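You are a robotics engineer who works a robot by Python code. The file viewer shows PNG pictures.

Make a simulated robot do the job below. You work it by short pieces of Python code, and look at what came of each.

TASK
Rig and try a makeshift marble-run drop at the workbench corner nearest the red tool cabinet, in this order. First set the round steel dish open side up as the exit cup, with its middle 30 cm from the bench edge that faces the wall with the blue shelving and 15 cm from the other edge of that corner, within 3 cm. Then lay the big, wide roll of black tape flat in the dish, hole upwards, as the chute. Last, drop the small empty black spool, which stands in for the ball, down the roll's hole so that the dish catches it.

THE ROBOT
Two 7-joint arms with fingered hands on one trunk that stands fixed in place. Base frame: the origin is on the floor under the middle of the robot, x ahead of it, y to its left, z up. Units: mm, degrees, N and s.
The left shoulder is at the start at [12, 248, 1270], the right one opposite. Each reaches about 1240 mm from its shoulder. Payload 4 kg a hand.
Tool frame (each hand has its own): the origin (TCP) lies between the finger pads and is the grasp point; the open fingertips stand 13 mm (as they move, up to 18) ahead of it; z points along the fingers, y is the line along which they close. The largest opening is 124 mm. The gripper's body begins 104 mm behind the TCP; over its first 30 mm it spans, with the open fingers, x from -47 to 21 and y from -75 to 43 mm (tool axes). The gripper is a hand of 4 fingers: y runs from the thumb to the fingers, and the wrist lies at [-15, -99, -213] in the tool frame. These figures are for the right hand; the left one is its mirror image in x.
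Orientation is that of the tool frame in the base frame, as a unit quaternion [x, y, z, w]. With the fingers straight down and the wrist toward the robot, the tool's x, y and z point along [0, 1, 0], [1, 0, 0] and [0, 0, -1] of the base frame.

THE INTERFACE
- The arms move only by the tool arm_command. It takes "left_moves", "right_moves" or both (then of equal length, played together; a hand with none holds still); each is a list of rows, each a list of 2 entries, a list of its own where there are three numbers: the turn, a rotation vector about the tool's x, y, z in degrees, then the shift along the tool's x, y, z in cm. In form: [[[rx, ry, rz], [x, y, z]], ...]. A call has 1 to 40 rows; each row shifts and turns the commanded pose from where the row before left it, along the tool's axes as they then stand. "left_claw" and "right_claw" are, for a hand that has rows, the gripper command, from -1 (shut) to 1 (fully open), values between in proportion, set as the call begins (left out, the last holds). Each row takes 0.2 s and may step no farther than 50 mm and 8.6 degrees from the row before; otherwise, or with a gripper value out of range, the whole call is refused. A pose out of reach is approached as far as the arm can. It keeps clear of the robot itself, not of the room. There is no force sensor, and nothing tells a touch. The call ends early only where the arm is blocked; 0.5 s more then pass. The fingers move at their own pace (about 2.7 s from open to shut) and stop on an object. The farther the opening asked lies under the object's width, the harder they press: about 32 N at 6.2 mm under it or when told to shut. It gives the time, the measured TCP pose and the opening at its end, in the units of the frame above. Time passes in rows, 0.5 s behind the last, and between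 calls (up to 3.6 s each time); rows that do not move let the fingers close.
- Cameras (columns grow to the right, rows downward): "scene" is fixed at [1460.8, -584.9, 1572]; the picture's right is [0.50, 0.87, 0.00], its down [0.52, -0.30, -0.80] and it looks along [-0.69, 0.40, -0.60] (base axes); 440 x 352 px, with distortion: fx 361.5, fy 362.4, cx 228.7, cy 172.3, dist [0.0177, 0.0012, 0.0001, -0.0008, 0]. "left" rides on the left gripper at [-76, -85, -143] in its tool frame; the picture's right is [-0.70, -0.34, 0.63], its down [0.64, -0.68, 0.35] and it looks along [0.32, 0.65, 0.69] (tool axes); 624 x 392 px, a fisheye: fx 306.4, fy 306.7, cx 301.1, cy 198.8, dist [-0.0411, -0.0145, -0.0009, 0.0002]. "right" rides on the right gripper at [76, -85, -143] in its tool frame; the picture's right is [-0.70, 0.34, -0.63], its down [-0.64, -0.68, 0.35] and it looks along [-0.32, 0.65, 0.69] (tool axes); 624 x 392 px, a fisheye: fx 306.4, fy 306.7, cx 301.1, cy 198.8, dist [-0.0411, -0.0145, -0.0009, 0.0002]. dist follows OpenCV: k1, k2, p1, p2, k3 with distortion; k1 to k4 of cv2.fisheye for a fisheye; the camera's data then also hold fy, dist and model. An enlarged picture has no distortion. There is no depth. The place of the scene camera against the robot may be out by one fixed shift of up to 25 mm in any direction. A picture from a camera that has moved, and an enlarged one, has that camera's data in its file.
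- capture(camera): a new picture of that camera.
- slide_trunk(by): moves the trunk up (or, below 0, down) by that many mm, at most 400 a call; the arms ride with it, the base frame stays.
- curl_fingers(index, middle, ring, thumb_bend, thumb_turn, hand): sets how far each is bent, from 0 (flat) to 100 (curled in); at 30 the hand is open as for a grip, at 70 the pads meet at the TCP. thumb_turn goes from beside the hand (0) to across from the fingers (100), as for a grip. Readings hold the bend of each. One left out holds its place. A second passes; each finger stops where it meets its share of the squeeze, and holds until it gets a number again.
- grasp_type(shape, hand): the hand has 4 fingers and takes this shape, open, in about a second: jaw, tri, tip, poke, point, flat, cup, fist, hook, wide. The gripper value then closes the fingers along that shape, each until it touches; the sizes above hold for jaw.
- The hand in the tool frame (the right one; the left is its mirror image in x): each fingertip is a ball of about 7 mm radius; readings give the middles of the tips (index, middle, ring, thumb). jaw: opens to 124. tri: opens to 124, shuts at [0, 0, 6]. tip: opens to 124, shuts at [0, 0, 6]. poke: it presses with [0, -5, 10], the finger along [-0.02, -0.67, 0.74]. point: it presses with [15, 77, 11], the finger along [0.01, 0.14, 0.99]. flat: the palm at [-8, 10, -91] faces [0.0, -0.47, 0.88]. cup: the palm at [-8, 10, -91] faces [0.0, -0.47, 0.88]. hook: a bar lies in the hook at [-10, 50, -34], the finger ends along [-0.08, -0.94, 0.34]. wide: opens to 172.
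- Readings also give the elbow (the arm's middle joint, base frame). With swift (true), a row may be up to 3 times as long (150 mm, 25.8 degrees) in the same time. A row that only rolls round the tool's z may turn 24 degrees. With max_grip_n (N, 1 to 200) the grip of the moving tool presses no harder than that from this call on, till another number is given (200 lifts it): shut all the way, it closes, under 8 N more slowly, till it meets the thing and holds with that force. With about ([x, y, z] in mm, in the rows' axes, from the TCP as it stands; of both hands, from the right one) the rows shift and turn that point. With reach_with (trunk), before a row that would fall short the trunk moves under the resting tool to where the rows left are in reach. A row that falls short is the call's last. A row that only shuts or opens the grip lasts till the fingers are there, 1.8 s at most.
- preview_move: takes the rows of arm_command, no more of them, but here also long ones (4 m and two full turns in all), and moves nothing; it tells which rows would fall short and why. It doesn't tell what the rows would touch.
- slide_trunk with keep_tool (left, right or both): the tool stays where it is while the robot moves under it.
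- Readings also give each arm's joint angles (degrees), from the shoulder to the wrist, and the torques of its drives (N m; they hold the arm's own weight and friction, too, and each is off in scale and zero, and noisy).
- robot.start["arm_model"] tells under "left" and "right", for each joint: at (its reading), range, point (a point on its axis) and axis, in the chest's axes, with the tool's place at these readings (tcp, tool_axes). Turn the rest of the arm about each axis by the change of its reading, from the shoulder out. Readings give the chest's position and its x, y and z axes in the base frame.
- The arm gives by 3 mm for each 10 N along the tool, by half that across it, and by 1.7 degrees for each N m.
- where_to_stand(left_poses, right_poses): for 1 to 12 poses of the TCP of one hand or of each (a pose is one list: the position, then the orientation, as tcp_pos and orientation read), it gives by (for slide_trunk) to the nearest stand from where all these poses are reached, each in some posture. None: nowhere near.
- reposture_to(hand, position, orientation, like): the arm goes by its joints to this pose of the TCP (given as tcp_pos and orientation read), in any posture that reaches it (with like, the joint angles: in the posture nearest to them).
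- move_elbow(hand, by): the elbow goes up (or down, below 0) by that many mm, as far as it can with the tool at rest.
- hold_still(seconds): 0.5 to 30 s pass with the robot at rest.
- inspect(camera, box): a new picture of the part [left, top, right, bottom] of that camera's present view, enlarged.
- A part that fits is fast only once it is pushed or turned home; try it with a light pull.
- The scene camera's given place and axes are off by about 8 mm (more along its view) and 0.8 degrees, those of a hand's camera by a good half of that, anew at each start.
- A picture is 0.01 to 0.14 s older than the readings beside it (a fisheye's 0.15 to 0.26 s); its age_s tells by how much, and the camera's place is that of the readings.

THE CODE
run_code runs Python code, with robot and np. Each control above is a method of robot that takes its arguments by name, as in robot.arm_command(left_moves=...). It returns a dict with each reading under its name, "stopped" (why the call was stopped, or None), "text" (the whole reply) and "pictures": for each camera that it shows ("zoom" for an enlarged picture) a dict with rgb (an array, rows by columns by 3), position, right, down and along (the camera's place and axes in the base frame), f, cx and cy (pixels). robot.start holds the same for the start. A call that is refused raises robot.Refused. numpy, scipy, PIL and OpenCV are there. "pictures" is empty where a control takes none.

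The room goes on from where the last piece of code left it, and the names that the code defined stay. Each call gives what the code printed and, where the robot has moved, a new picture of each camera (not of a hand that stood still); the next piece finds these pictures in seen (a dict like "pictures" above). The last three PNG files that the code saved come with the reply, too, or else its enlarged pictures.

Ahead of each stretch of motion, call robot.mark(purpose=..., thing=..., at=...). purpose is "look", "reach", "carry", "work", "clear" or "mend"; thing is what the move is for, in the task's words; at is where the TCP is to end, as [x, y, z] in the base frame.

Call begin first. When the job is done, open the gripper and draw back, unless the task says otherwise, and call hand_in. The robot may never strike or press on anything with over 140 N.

Request:
begin()

```text
The code runs in /workdir/runs/start0.
t: 0.0
left_tcp_pos: [761.0, 139.0, 1199.5]
left_orientation: [0.707, 0.707, -0.001, -0.001]
left_grip_width: 123.5
left_shape: jaw
left_bend: [30.0, 30.0, 30.0, 30.0, 98.0]
left_fingertips: [[-8.1, 69.2, 4.8], [8.8, 68.9, 5.0], [25.6, 70.1, -0.1], [0.6, -69.1, 0.8]]
left_joint angles: [80.1, 36.8, -59.2, 105.1, 54.4, -96.9, 55.7]
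left_joint torques: [43.01, 0.82, 19.26, 3.84, -0.34, 0.38, 0.08]
left_elbow: [442.2, 531.8, 1209.5]
right_tcp_pos: [522.7, -357.9, 1239.7]
right_orientation: [0.707, 0.707, -0.001, -0.001]
right_grip_width: 124.0
right_shape: jaw
right_bend: [30.0, 30.0, 30.0, 30.0, 98.0]
right_fingertips: [[7.9, 68.5, 5.1], [-9.3, 69.2, 5.1], [-26.0, 69.5, 0.6], [-0.4, -68.9, 0.9]]
right_joint angles: [71.9, 72.2, -41.4, 133.4, -104.6, 95.9, -126.4]
right_joint torques: [26.94, 9.03, 11.8, -2.75, -0.57, -0.4, -0.11]
right_elbow: [194.8, -734.8, 1238.2]
trunk travel left (down, up): [-425.0, 53.0]
chest position: [-23.5, -1.6, 1267.7]
chest axes: [[0.9999, 0.0002, -0.0119], [-0.0002, 1.0, 0.0016], [0.0119, -0.0016, 0.9999]]
at 0 s; pictures: scene, right, left
```

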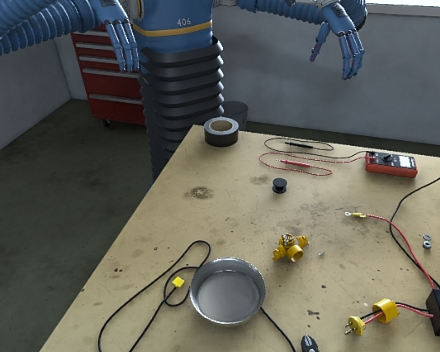

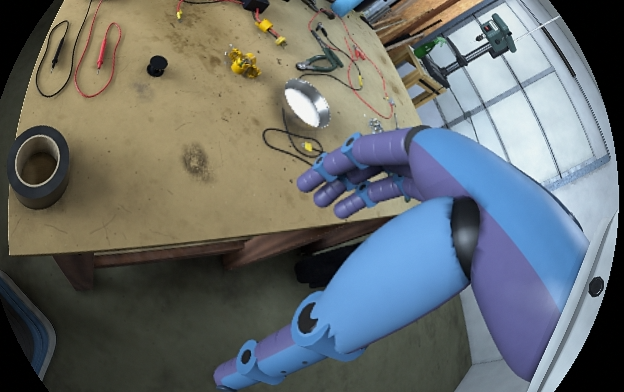

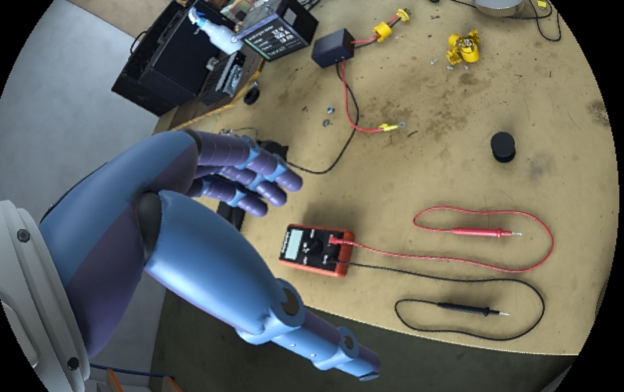

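```python
from PIL import Image
import cv2, json
S=robot.start
print(S.keys())
for k,p in S['pictures'].items():
    print(k,{a:(b if a!='rgb' else b.shape) for a,b in p.items()})
    Image.fromarray(p['rgb']).resize((p['rgb'].shape[1]*3,p['rgb'].shape[0]*3),Image.LANCZOS).save(f'{k}0.png')
print(S['arm_model'])
```

```text
dict_keys(['stopped', 'text', 't', 'left_tcp_pos', 'left_orientation', 'left_grip_width', 'left_shape', 'left_bend', 'left_fingertips', 'left_joint angles', 'left_joint torques', 'left_elbow', 'right_tcp_pos', 'right_orientation', 'right_grip_width', 'right_shape', 'right_bend', 'right_fingertips', 'right_joint angles', 'right_joint torques', 'right_elbow', 'trunk travel left (down, up)', 'chest position', 'chest axes', 'pictures', 'arm_model'])
scene {'position': array([1460.8, -584.9, 1572. ]), 'right': array([0.5008, 0.8655, 0.    ]), 'down': array([ 0.5228, -0.3025, -0.797 ]), 'along': array([-0.6898,  0.3992, -0.604 ]), 'f': 361.5, 'cx': 228.7, 'cy': 172.3, 'fy': 362.4, 'dist': array([ 0.0177,  0.0012,  0.0001, -0.0008,  0.    ]), 'model': 'radial', 'age_s': 0.048, 'rgb': (352, 440, 3)}
right {'position': array([ 437.1, -281.9, 1383.7]), 'right': array([ 0.337 , -0.6974,  0.6325]), 'down': array([-0.6833, -0.6433, -0.3453]), 'along': array([ 0.6477, -0.3159, -0.6933]), 'f': 306.4, 'cx': 301.1, 'cy': 198.8, 'fy': 306.7, 'dist': array([-0.0411, -0.0145, -0.0009,  0.0002]), 'model': 'fisheye', 'age_s': 0.241, 'rgb': (392, 624, 3)}
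left {'position': array([ 675.7,   61.3, 1343.2]), 'right': array([-0.3361, -0.6958, -0.6347]), 'down': array([-0.6834,  0.6439, -0.344 ]), 'along': array([ 0.6481,  0.3182, -0.6919]), 'f': 306.4, 'cx': 301.1, 'cy': 198.8, 'fy': 306.7, 'dist': array([-0.0411, -0.0145, -0.0009,  0.0002]), 'model': 'fisheye', 'age_s': 0.233, 'rgb': (392, 624, 3)}
{'left': {'at': [80.11, 36.84, -59.2, 105.1, 54.36, -96.94, 55.73], 'range': [[-66.0, 170.0], [-23.0, 147.0], [-147.0, 147.0], [2.0, 144.0], [-164.0, 164.0], [-115.0, 115.0], [-172.0, 172.0]], 'point': [[34.7, 164.8, 1.8], [34.7, 250.1, 1.6], [157.8, 343.6, -19.5], [466.7, 536.7, -53.3], [556.6, 425.4, 13.6], [676.6, 158.1, 157.3], [710.3, 158.0, 113.9]], 'axis': [[0.0, -1.0, 0.0016], [0.1676, 0.0016, 0.9859], [-0.789, -0.5993, 0.1351], [0.1587, -0.4113, -0.8976], [-0.3675, 0.8192, -0.4404], [-0.6523, -0.5645, -0.5058], [-0.6137, 0.0016, 0.7895]], 'slides': [False, False, False, False, False, False, False], 'tcp': [778.8, 142.6, -54.4], 'tool_axes': [[-0.0004, 1.0, -0.0024], [0.9999, 0.0004, 0.015], [0.015, -0.0024, -0.9999]]}, 'right': {'at': [71.89, 72.2, -41.43, 133.4, -104.64, 95.88, -126.36], 'range': [[-66.0, 170.0], [-23.0, 147.0], [-147.0, 147.0], [2.0, 144.0], [-164.0, 164.0], [-115.0, 115.0], [-172.0, 172.0]], 'point': [[34.7, -160.7, 2.3], [34.7, -246.0, 2.4], [80.0, -394.6, -12.0], [216.3, -733.8, -26.5], [306.7, -630.8, 51.8], [438.3, -369.1, 195.8], [472.0, -369.2, 152.4]], 'axis': [[0.0, -1.0, 0.0016], [-0.3068, -0.0015, -0.9518], [0.2909, -0.9523, -0.0922], [-0.4764, -0.2277, 0.8492], [0.403, 0.8019, 0.4411], [-0.6356, 0.592, -0.4955], [0.6137, -0.0019, -0.7895]], 'slides': [False, False, False, False, False, False, False], 'tcp': [540.5, -354.5, -15.9], 'tool_axes': [[0.0003, 1.0, -0.0022], [0.9999, -0.0002, 0.0149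], [0.0149, -0.0022, -0.9999]]}}
at 0 s; pictures: scene0.png, right0.png, left0.png
```

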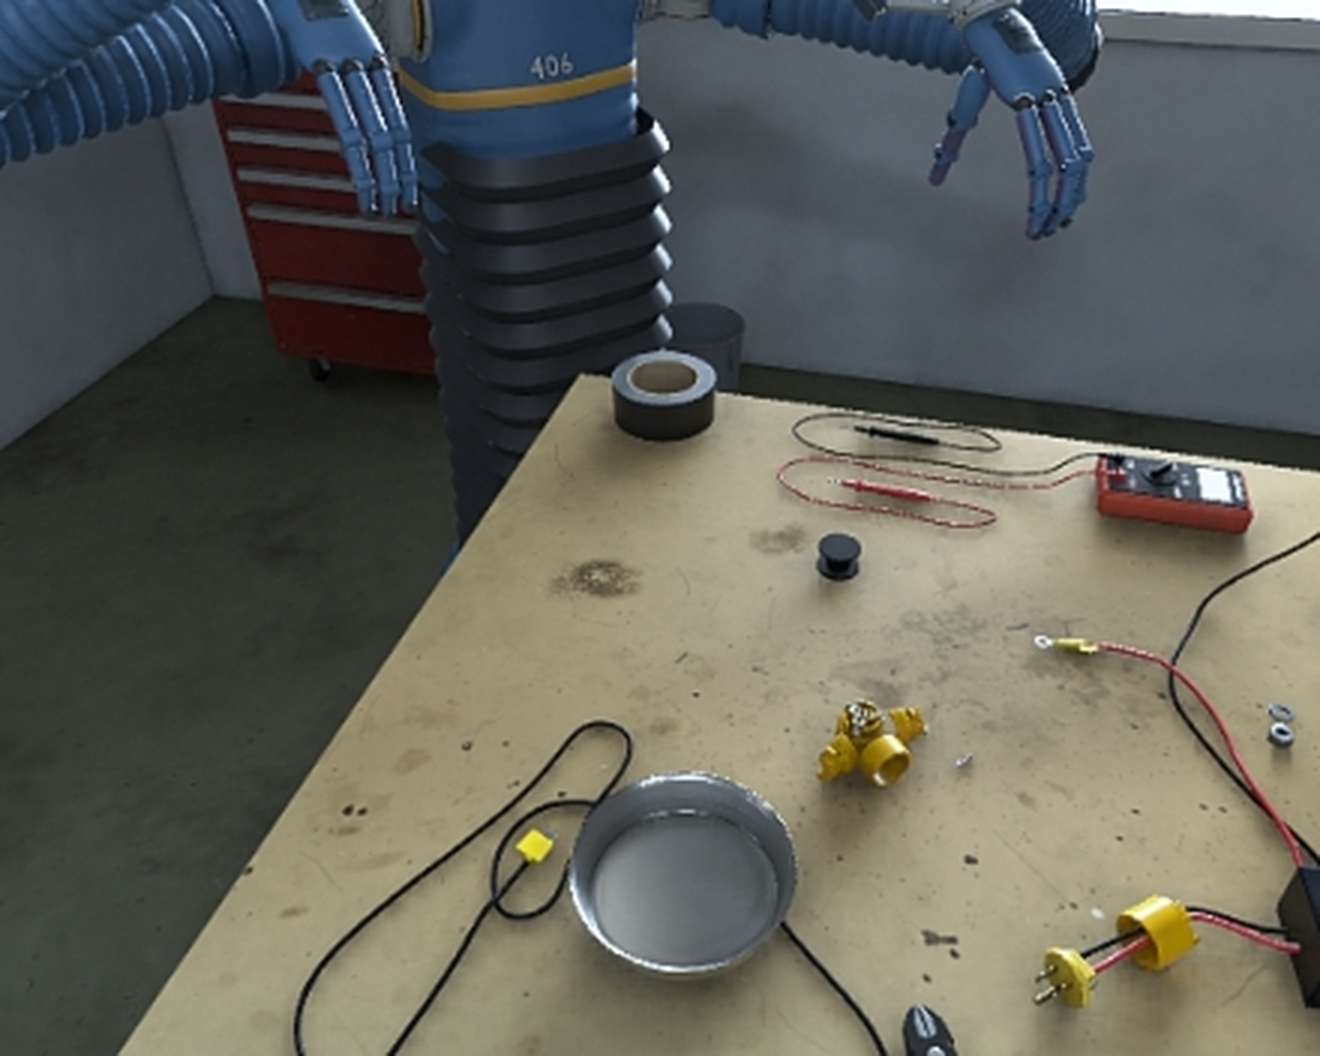

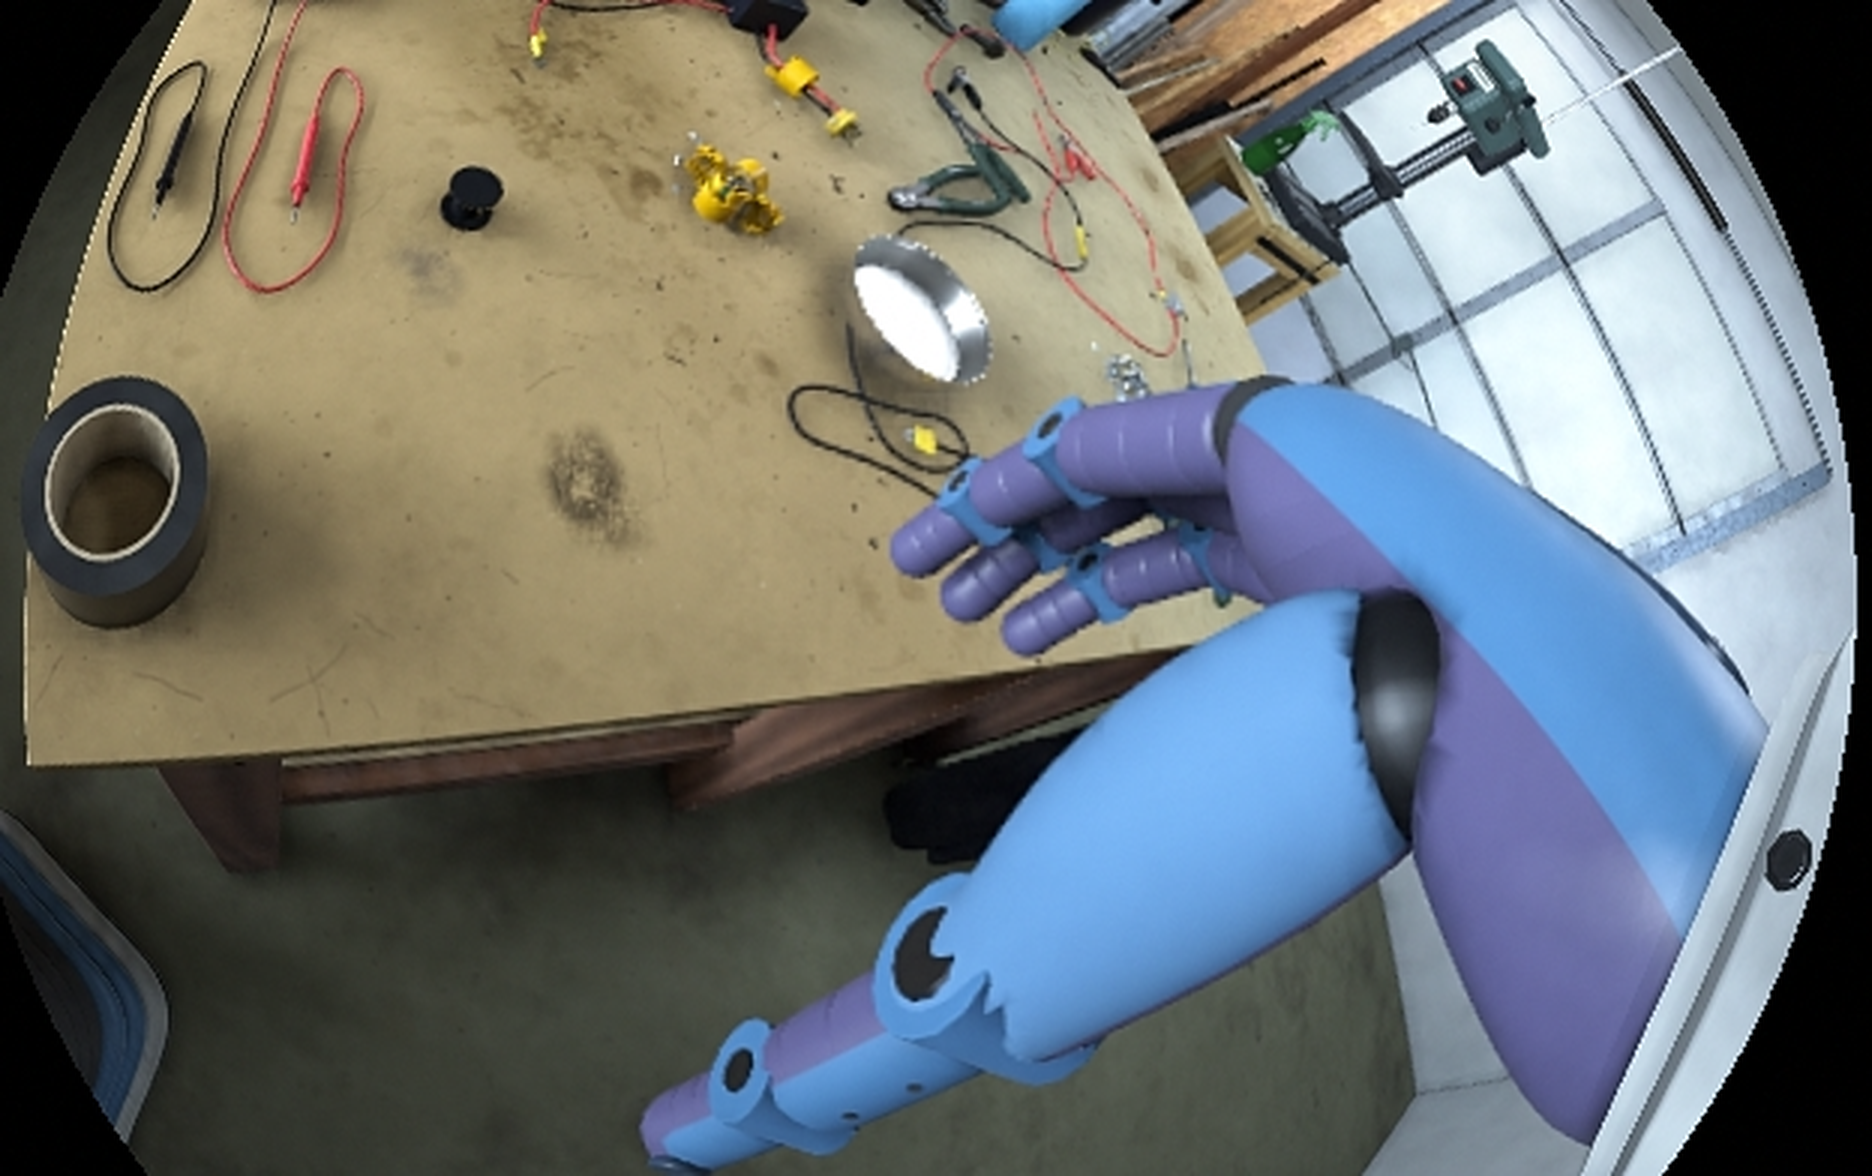

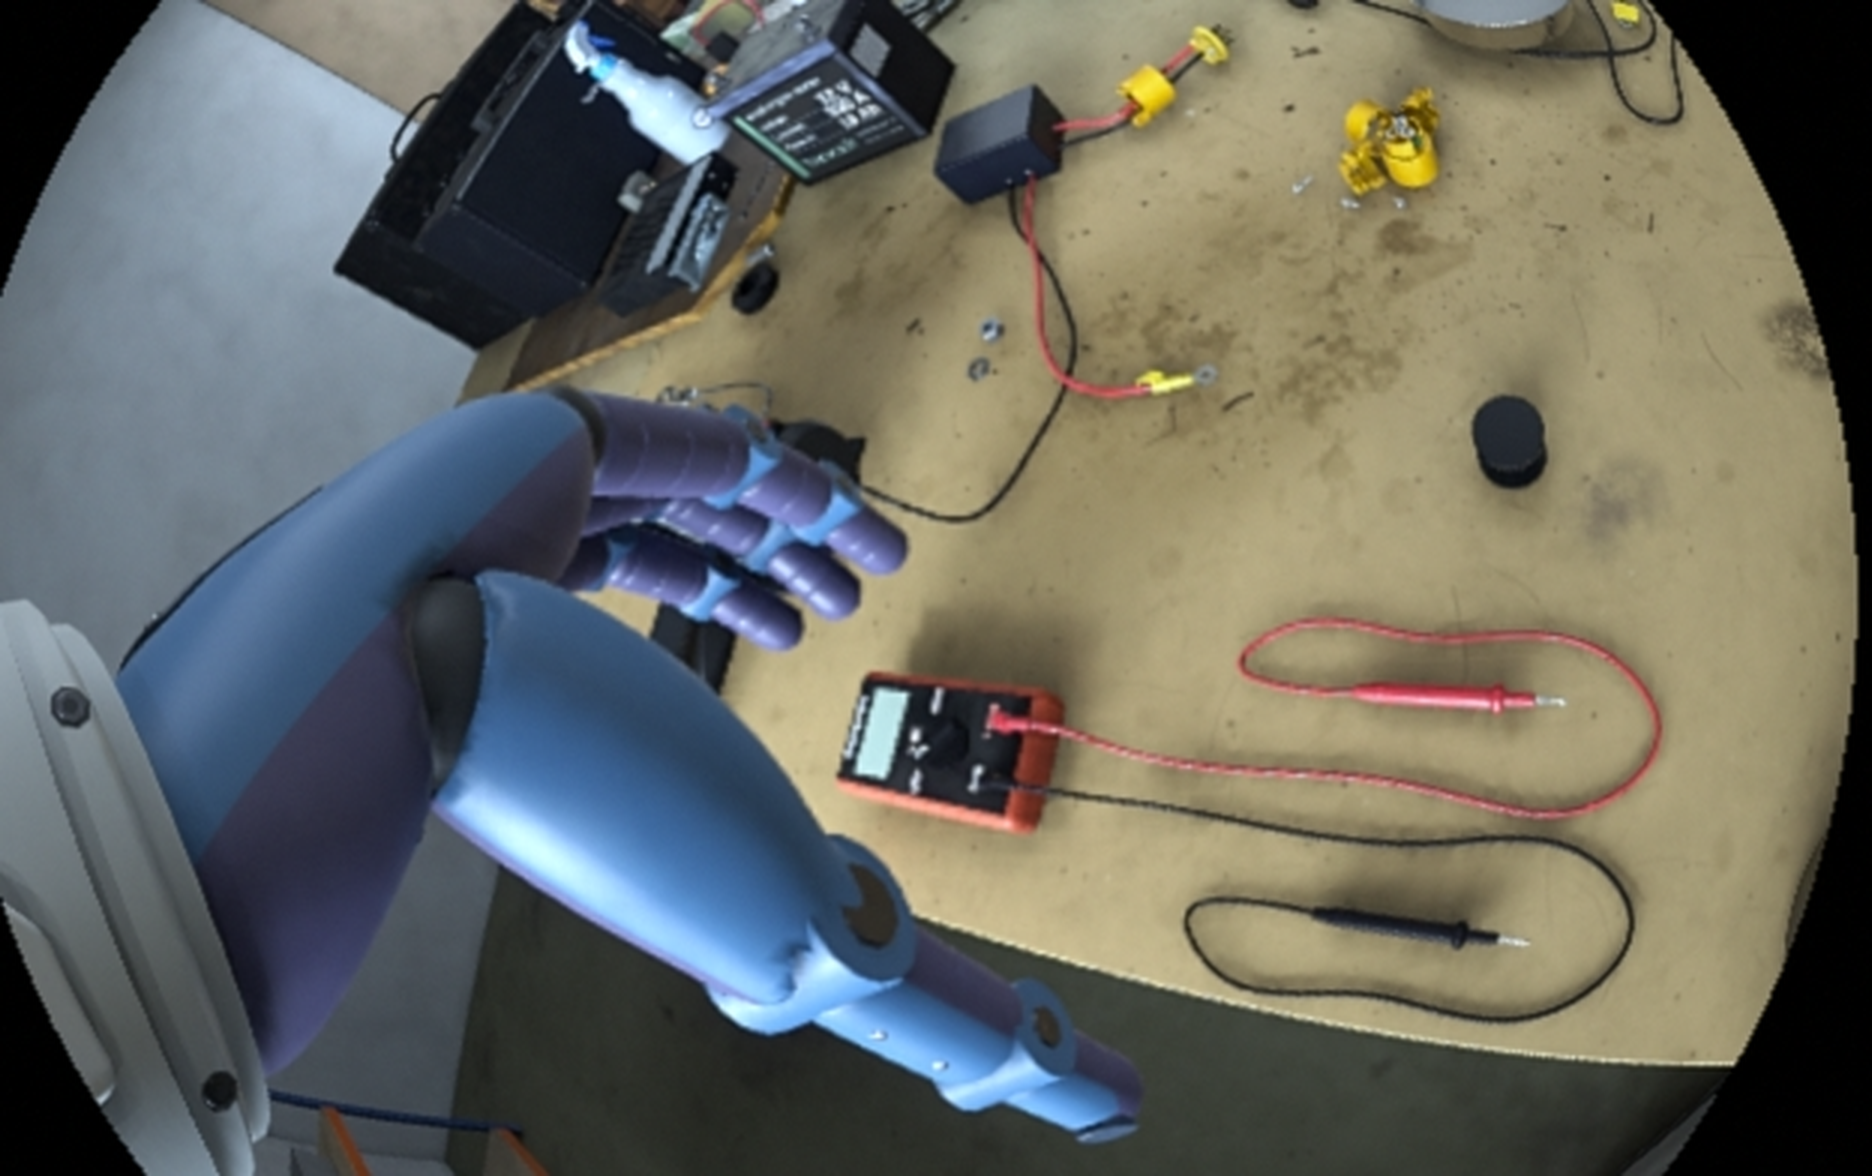

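```python
from scipy.spatial.transform import Rotation as Rot
from scipy.optimize import least_squares
def ray(p,u,v):
    f=p['f']; fy=p.get('fy',f)
    K=np.array([[f,0,p['cx']],[0,fy,p['cy']],[0,0,1.]])
    m=p.get('model')
    if m=='fisheye':
        x=(u-p['cx'])/f; y=(v-p['cy'])/fy
        rd=np.hypot(x,y); k=p['dist']; th=rd
        for _ in range(30):
            g=th*(1+k[0]*th**2+k[1]*th**4+k[2]*th**6+k[3]*th**8)-rd
            dg=1+3*k[0]*th**2+5*k[1]*th**4+7*k[2]*th**6+9*k[3]*th**8
            th-=g/dg
        d=np.array([np.sin(th)*x/max(rd,1e-9),np.sin(th)*y/max(rd,1e-9),np.cos(th)])
    elif p.get('dist') is not None and np.any(p['dist']):
        q=cv2.undistortPoints(np.array([[[u,v]]],float),K,np.array(p['dist']))[0,0]
        d=np.array([q[0],q[1],1.])
    else:
        d=np.array([(u-p['cx'])/f,(v-p['cy'])/fy,1.])
    w=d[0]*p['right']+d[1]*p['down']+d[2]*p['along']
    return np.array(p['position'],float),w/np.linalg.norm(w)
def proj(p,X):
    X=np.atleast_2d(X)-p['position']
    c=np.stack([X@p['right'],X@p['down'],X@p['along']],1)
    f=p['f']; fy=p.get('fy',f)
    if p.get('model')=='fisheye':
        r=np.hypot(c[:,0],c[:,1]); th=np.arctan2(r,c[:,2]);k=p['dist']
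        rd=th*(1+k[0]*th**2+k[1]*th**4+k[2]*th**6+k[3]*th**8)
        x=c[:,0]/r*rd;y=c[:,1]/r*rd
    else:
        x=c[:,0]/c[:,2];y=c[:,1]/c[:,2]
        if p.get('dist') is not None and len(p['dist'])==5:
            k1,k2,p1,p2,k3=p['dist'];r2=x*x+y*y
            s=1+k1*r2+k2*r2**2+k3*r2**3
            x,y=x*s+2*p1*x*y+p2*(r2+2*x*x),y*s+p1*(r2+2*y*y)+2*p2*x*y
    return np.stack([x*f+p['cx'],y*fy+p['cy']],1)
def onz(p,u,v,z):
    o,d=ray(p,u,v); return o+d*(z-o[2])/d[2]
def tri(*obs):
    A=np.zeros((3,3));b=np.zeros(3);R=[]
    for p,u,v in obs:
        o,d=ray(p,u,v);M=np.eye(3)-np.outer(d,d);A+=M;b+=M@o;R.append((o,M))
    X=np.linalg.solve(A,b)
    return X.round(1),[round(float(np.linalg.norm(M@(X-o))),1) for o,M in R]
P0=S['pictures'];sc,rc,lc=P0['scene'],P0['right'],P0['left']
def t3(x): return (x+0.5)/3-0.5
def o3(p,u,v): return (p,t3(u),t3(v))
print('corner',tri(o3(sc,581,374),o3(rc,28,765)))
print('spool top',tri(o3(sc,839,548),o3(rc,476,187),o3(lc,1508,433)))
print('ring terminal',tri(o3(sc,1043,641),o3(rc,541,64),o3(lc,1205,375)))
print('red tip',tri(o3(sc,832,482),o3(rc,294,221),o3(lc,1562,702)))
print('black tip',tri(o3(rc,154,218),o3(lc,1528,943)))
print('yellow conn',tri(o3(sc,535,846),o3(rc,925,439),o3(lc,1625,12)))
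print('stain',tri(o3(sc,597,578),o3(rc,588,482)))
print('roll top',tri(o3(sc,664,377),o3(rc,112,483)))
z=robot.inspect(camera='left',box=[60,330,220,392])
print({a:(b if a!='rgb' else b.shape) for a,b in z['pictures']['zoom'].items()})
z1=robot.inspect(camera='scene',box=[180,245,280,335])
z2=robot.inspect(camera='scene',box=[185,105,255,160])
```

```text
corner (array([ 406.1, -122.7,  921. ]), [0.7, 0.7])
spool top (array([857.1, -72.3, 947.7]), [1.6, 3.2, 3.0])
ring terminal (array([1028.4,   16.3,  928.6]), [0.1, 2.1, 2.1])
red tip (array([749. ,  -4.2, 930.5]), [2.3, 4.5, 4.7])
black tip (array([672.6,  67.1, 932.3]), [4.5, 4.5])
yellow conn (array([1004.4, -442.1,  930.4]), [1.5, 0.8, 2.1])
stain (array([ 758.8, -272.3,  924.4]), [2.1, 2.1])
roll top (array([536.4, -80.7, 969. ]), [1.2, 1.2])
{'position': array([ 675.7,   61.3, 1343.2]), 'right': array([-0.3361, -0.6958, -0.6347]), 'down': array([-0.6834,  0.6439, -0.344 ]), 'along': array([ 0.6481,  0.3182, -0.6919]), 'f': 530.1, 'cx': 779.5, 'cy': -126.0, 'age_s': 0.233, 'rgb': (624, 624, 3)}
at 0 s; pictures: 002_zoom.png, 003_zoom.png, 004_zoom.png
```

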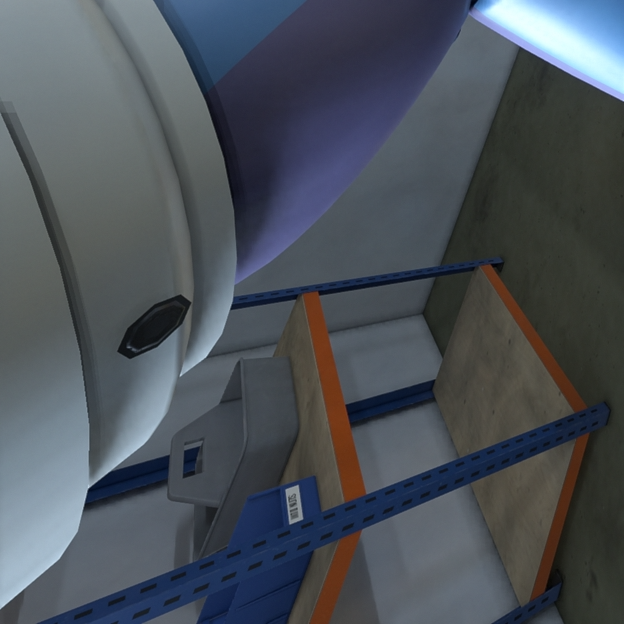

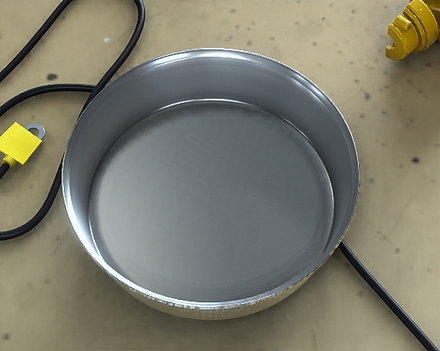

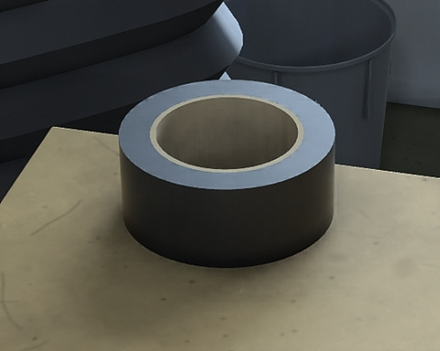

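```python
zs=z['pictures']['zoom']
for uv in [(503,262),(607,410),(558,585),(423,315),(520,48),(465,200)]:
    print(uv,onz(zs,*uv,0).round())
Z=922
for uv in [(581,374),(1320,471),(1000,430),(440,572),(118,1055)]:
    print('sc',onz(*o3(sc,*uv),Z).round())
for uv in [(28,765),(600,712),(1180,648),(50,380),(190,2)]:
    print('rc',onz(*o3(rc,*uv),Z).round())
for uv in [(920,917),(1300,1010),(1730,1066)]:
    print('lc',onz(*o3(lc,*uv),Z).round())
for uv in [(213,295),(0,448),(745,362),(1320,440),(320,378)]:
    print('floor',onz(*o3(sc,*uv),0).round())
za=robot.inspect(camera='left',box=[0,200,260,392])
zb=robot.inspect(camera='left',box=[60,0,330,200])
zc=robot.inspect(camera='scene',box=[0,0,220,176])
```

```text
(503, 262) [1384. 2588.    0.]
(607, 410) [ 783. 1989.    0.]
(558, 585) [ 482. 2289.    0.]
(423, 315) [1420. 3282.    0.]
(520, 48) [2275. 2427.    0.]
(465, 200) [1765. 2934.    0.]
sc [ 408. -123.  922.]
sc [980. 459. 922.]
sc [753. 226. 922.]
sc [ 675. -396.  922.]
sc [1007. -714.  922.]
rc [ 406. -124.  922.]
rc [ 650. -358.  922.]
rc [1075. -791.  922.]
rc [553.  28. 922.]
rc [818. 292. 922.]
lc [876. 336. 922.]
lc [716. 169. 922.]
lc [551.   9. 922.]
floor [-2152.  -284.     0.]
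floor [-1488.  -940.     0.]
floor [-908.  984.    0.]
floor [ 208. 2068.    0.]
floor [-1440.  -128.     0.]
at 0 s; pictures: 005_zoom.png, 006_zoom.png, 007_zoom.png
```

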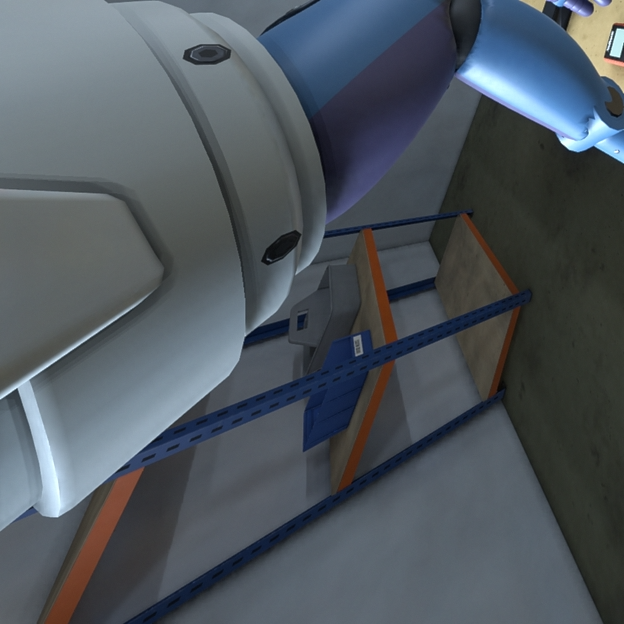

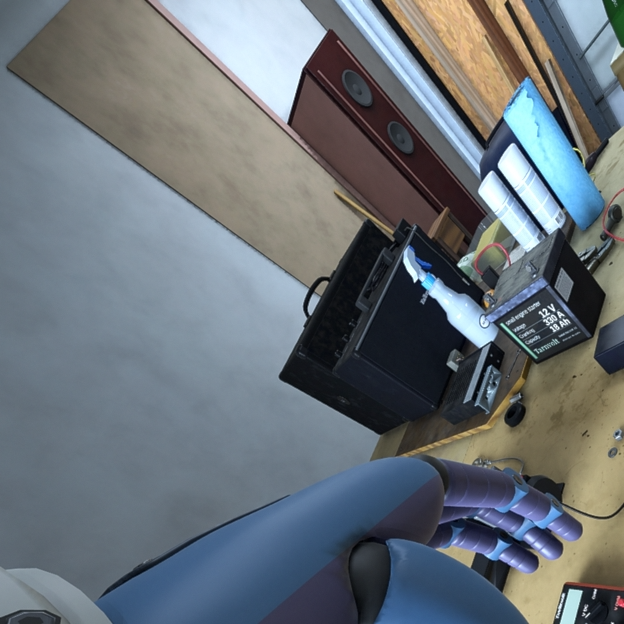

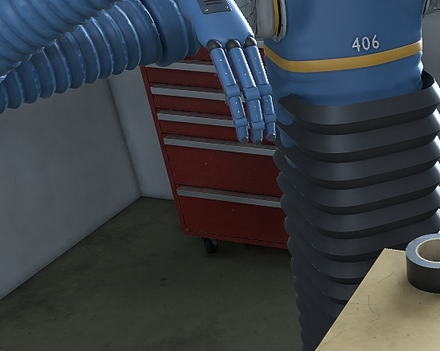

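```python
Zs={}
def zoom(name,cam,box,scale=2):
    r=robot.inspect(camera=cam,box=box); p=r['pictures']['zoom']; Zs[name]=p
    im=Image.fromarray(p['rgb']); im=im.resize((im.width*scale,im.height*scale),Image.BICUBIC); im.save(name+'.png')
    print(name,p['rgb'].shape,p['f'],p['cx'],p['cy']); return p
zoom('dish_s','scene',[180,245,280,335],3)
zoom('dish_r','right',[260,60,350,150])
zoom('dish_l','left',[455,0,545,40])
```

```text
dish_s (351, 440, 3) 1420.5 214.7 -284.9
dish_r (624, 624, 3) 1857.8 285.4 922.6
dish_l (624, 624, 3) 680.9 -434.2 966.4
at 0 s; pictures: dish_s.png, dish_r.png, dish_l.png
```

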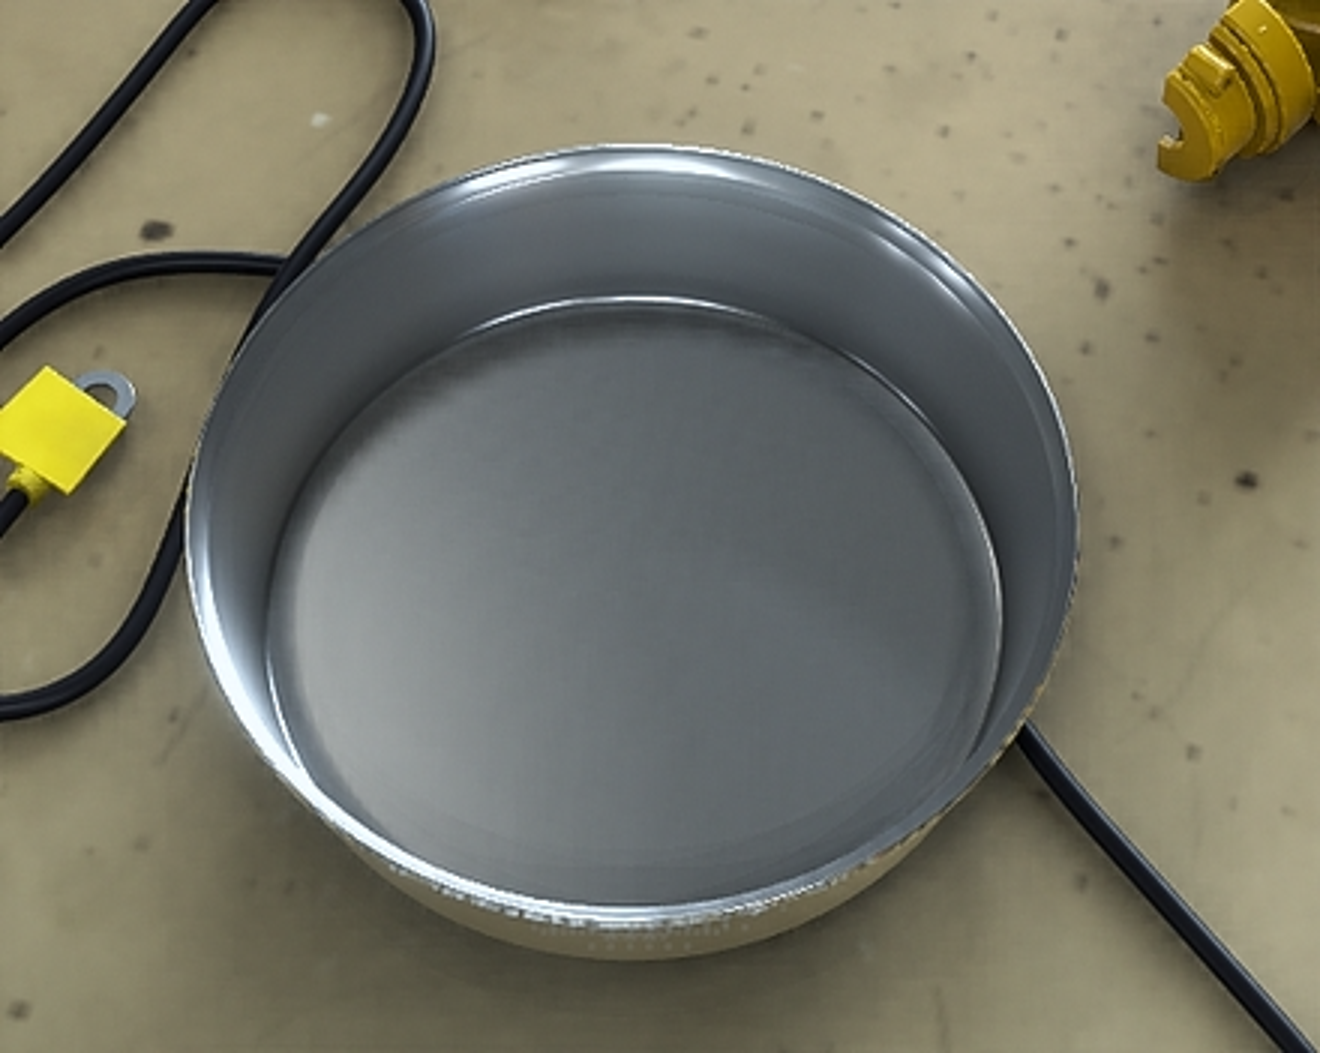

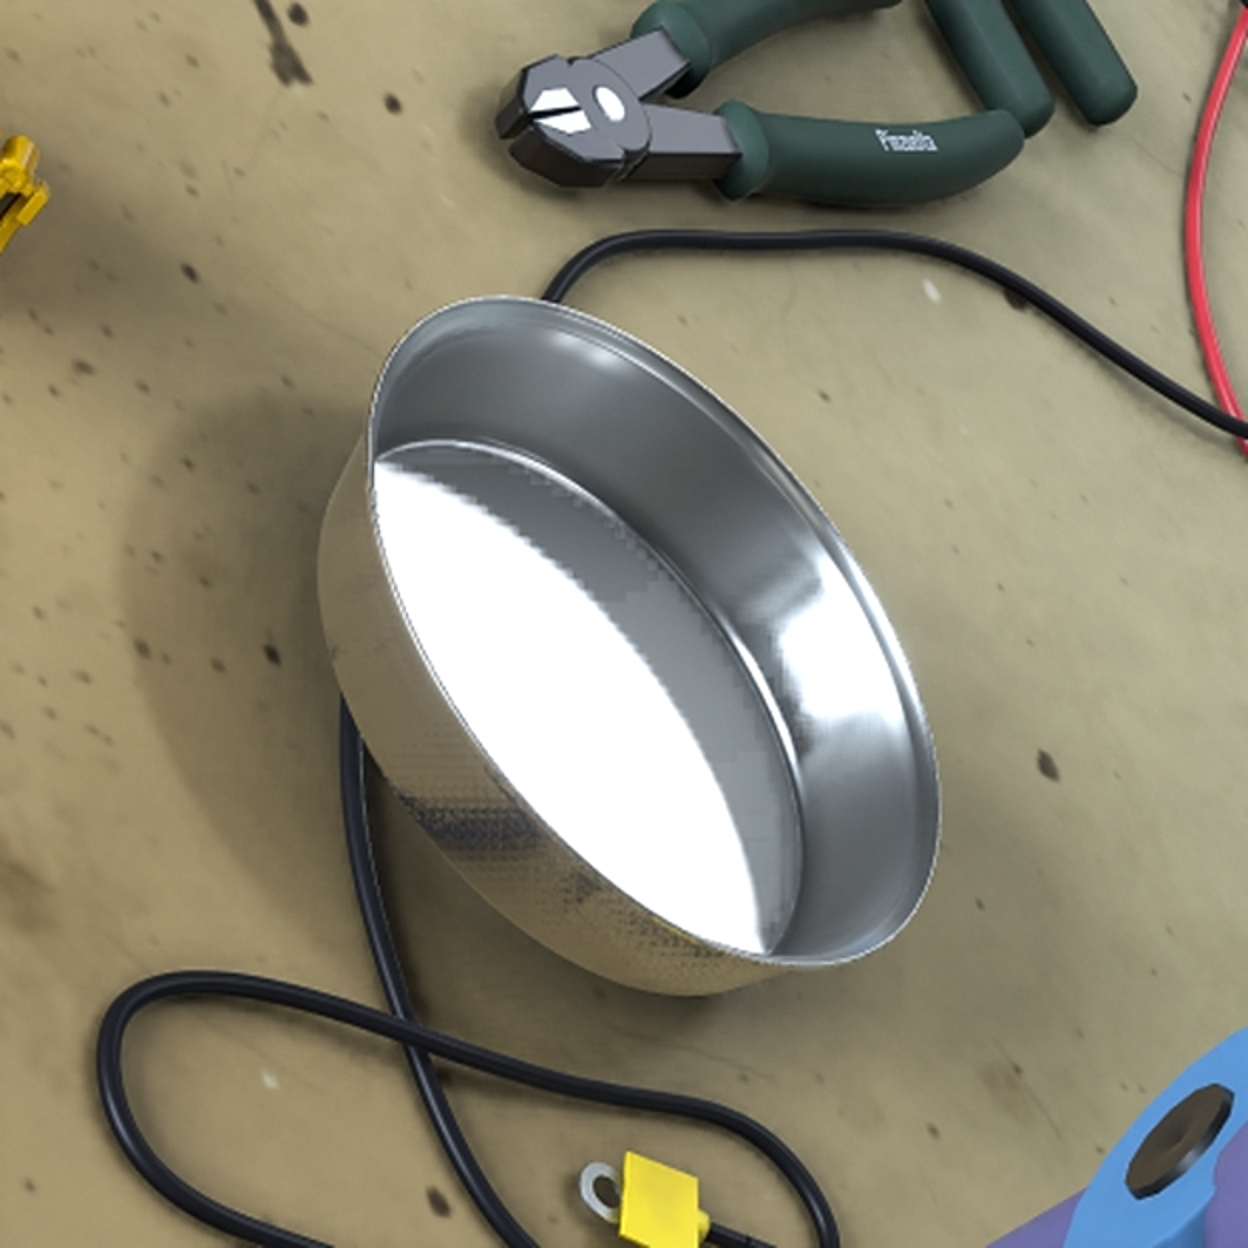

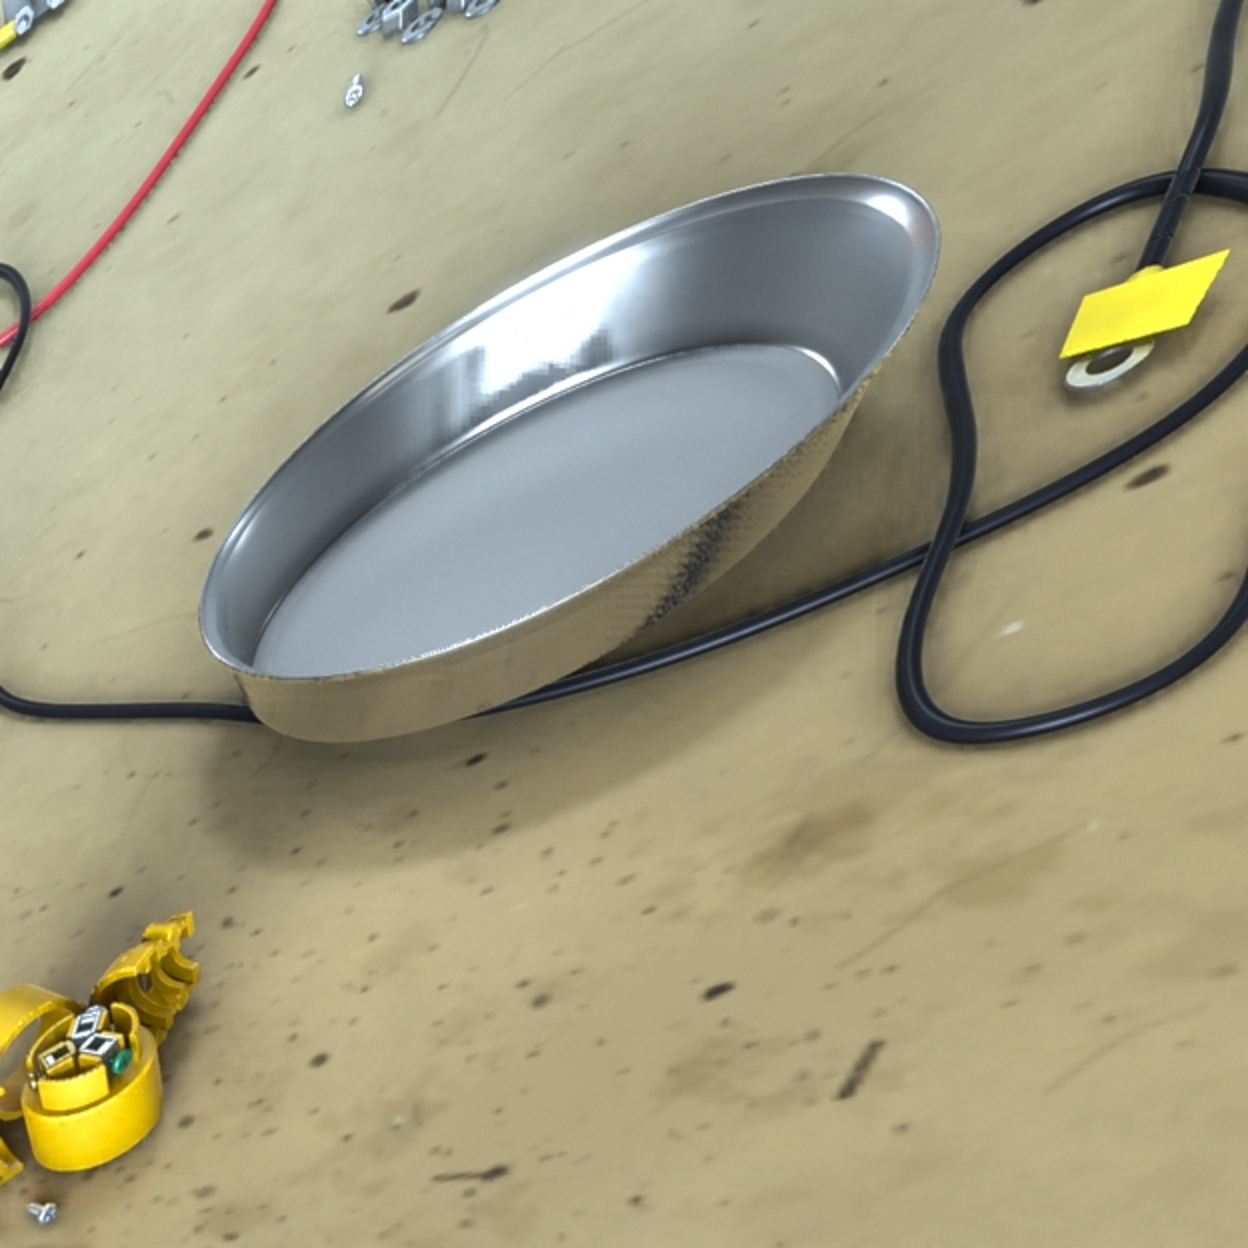

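```python
zoom('roll_s','scene',[185,105,258,163],3)
zoom('roll_r','right',[0,115,90,220])
zoom('spool_s','scene',[250,160,310,208],3)
```

```text
roll_s (351, 440, 3) 2179.9 263.3 405.7
roll_r (624, 624, 3) 603.6 1139.7 433.1
spool_s (351, 440, 3) 2648.3 -155.9 89.7
at 0 s; pictures: roll_s.png, roll_r.png, spool_s.png
```

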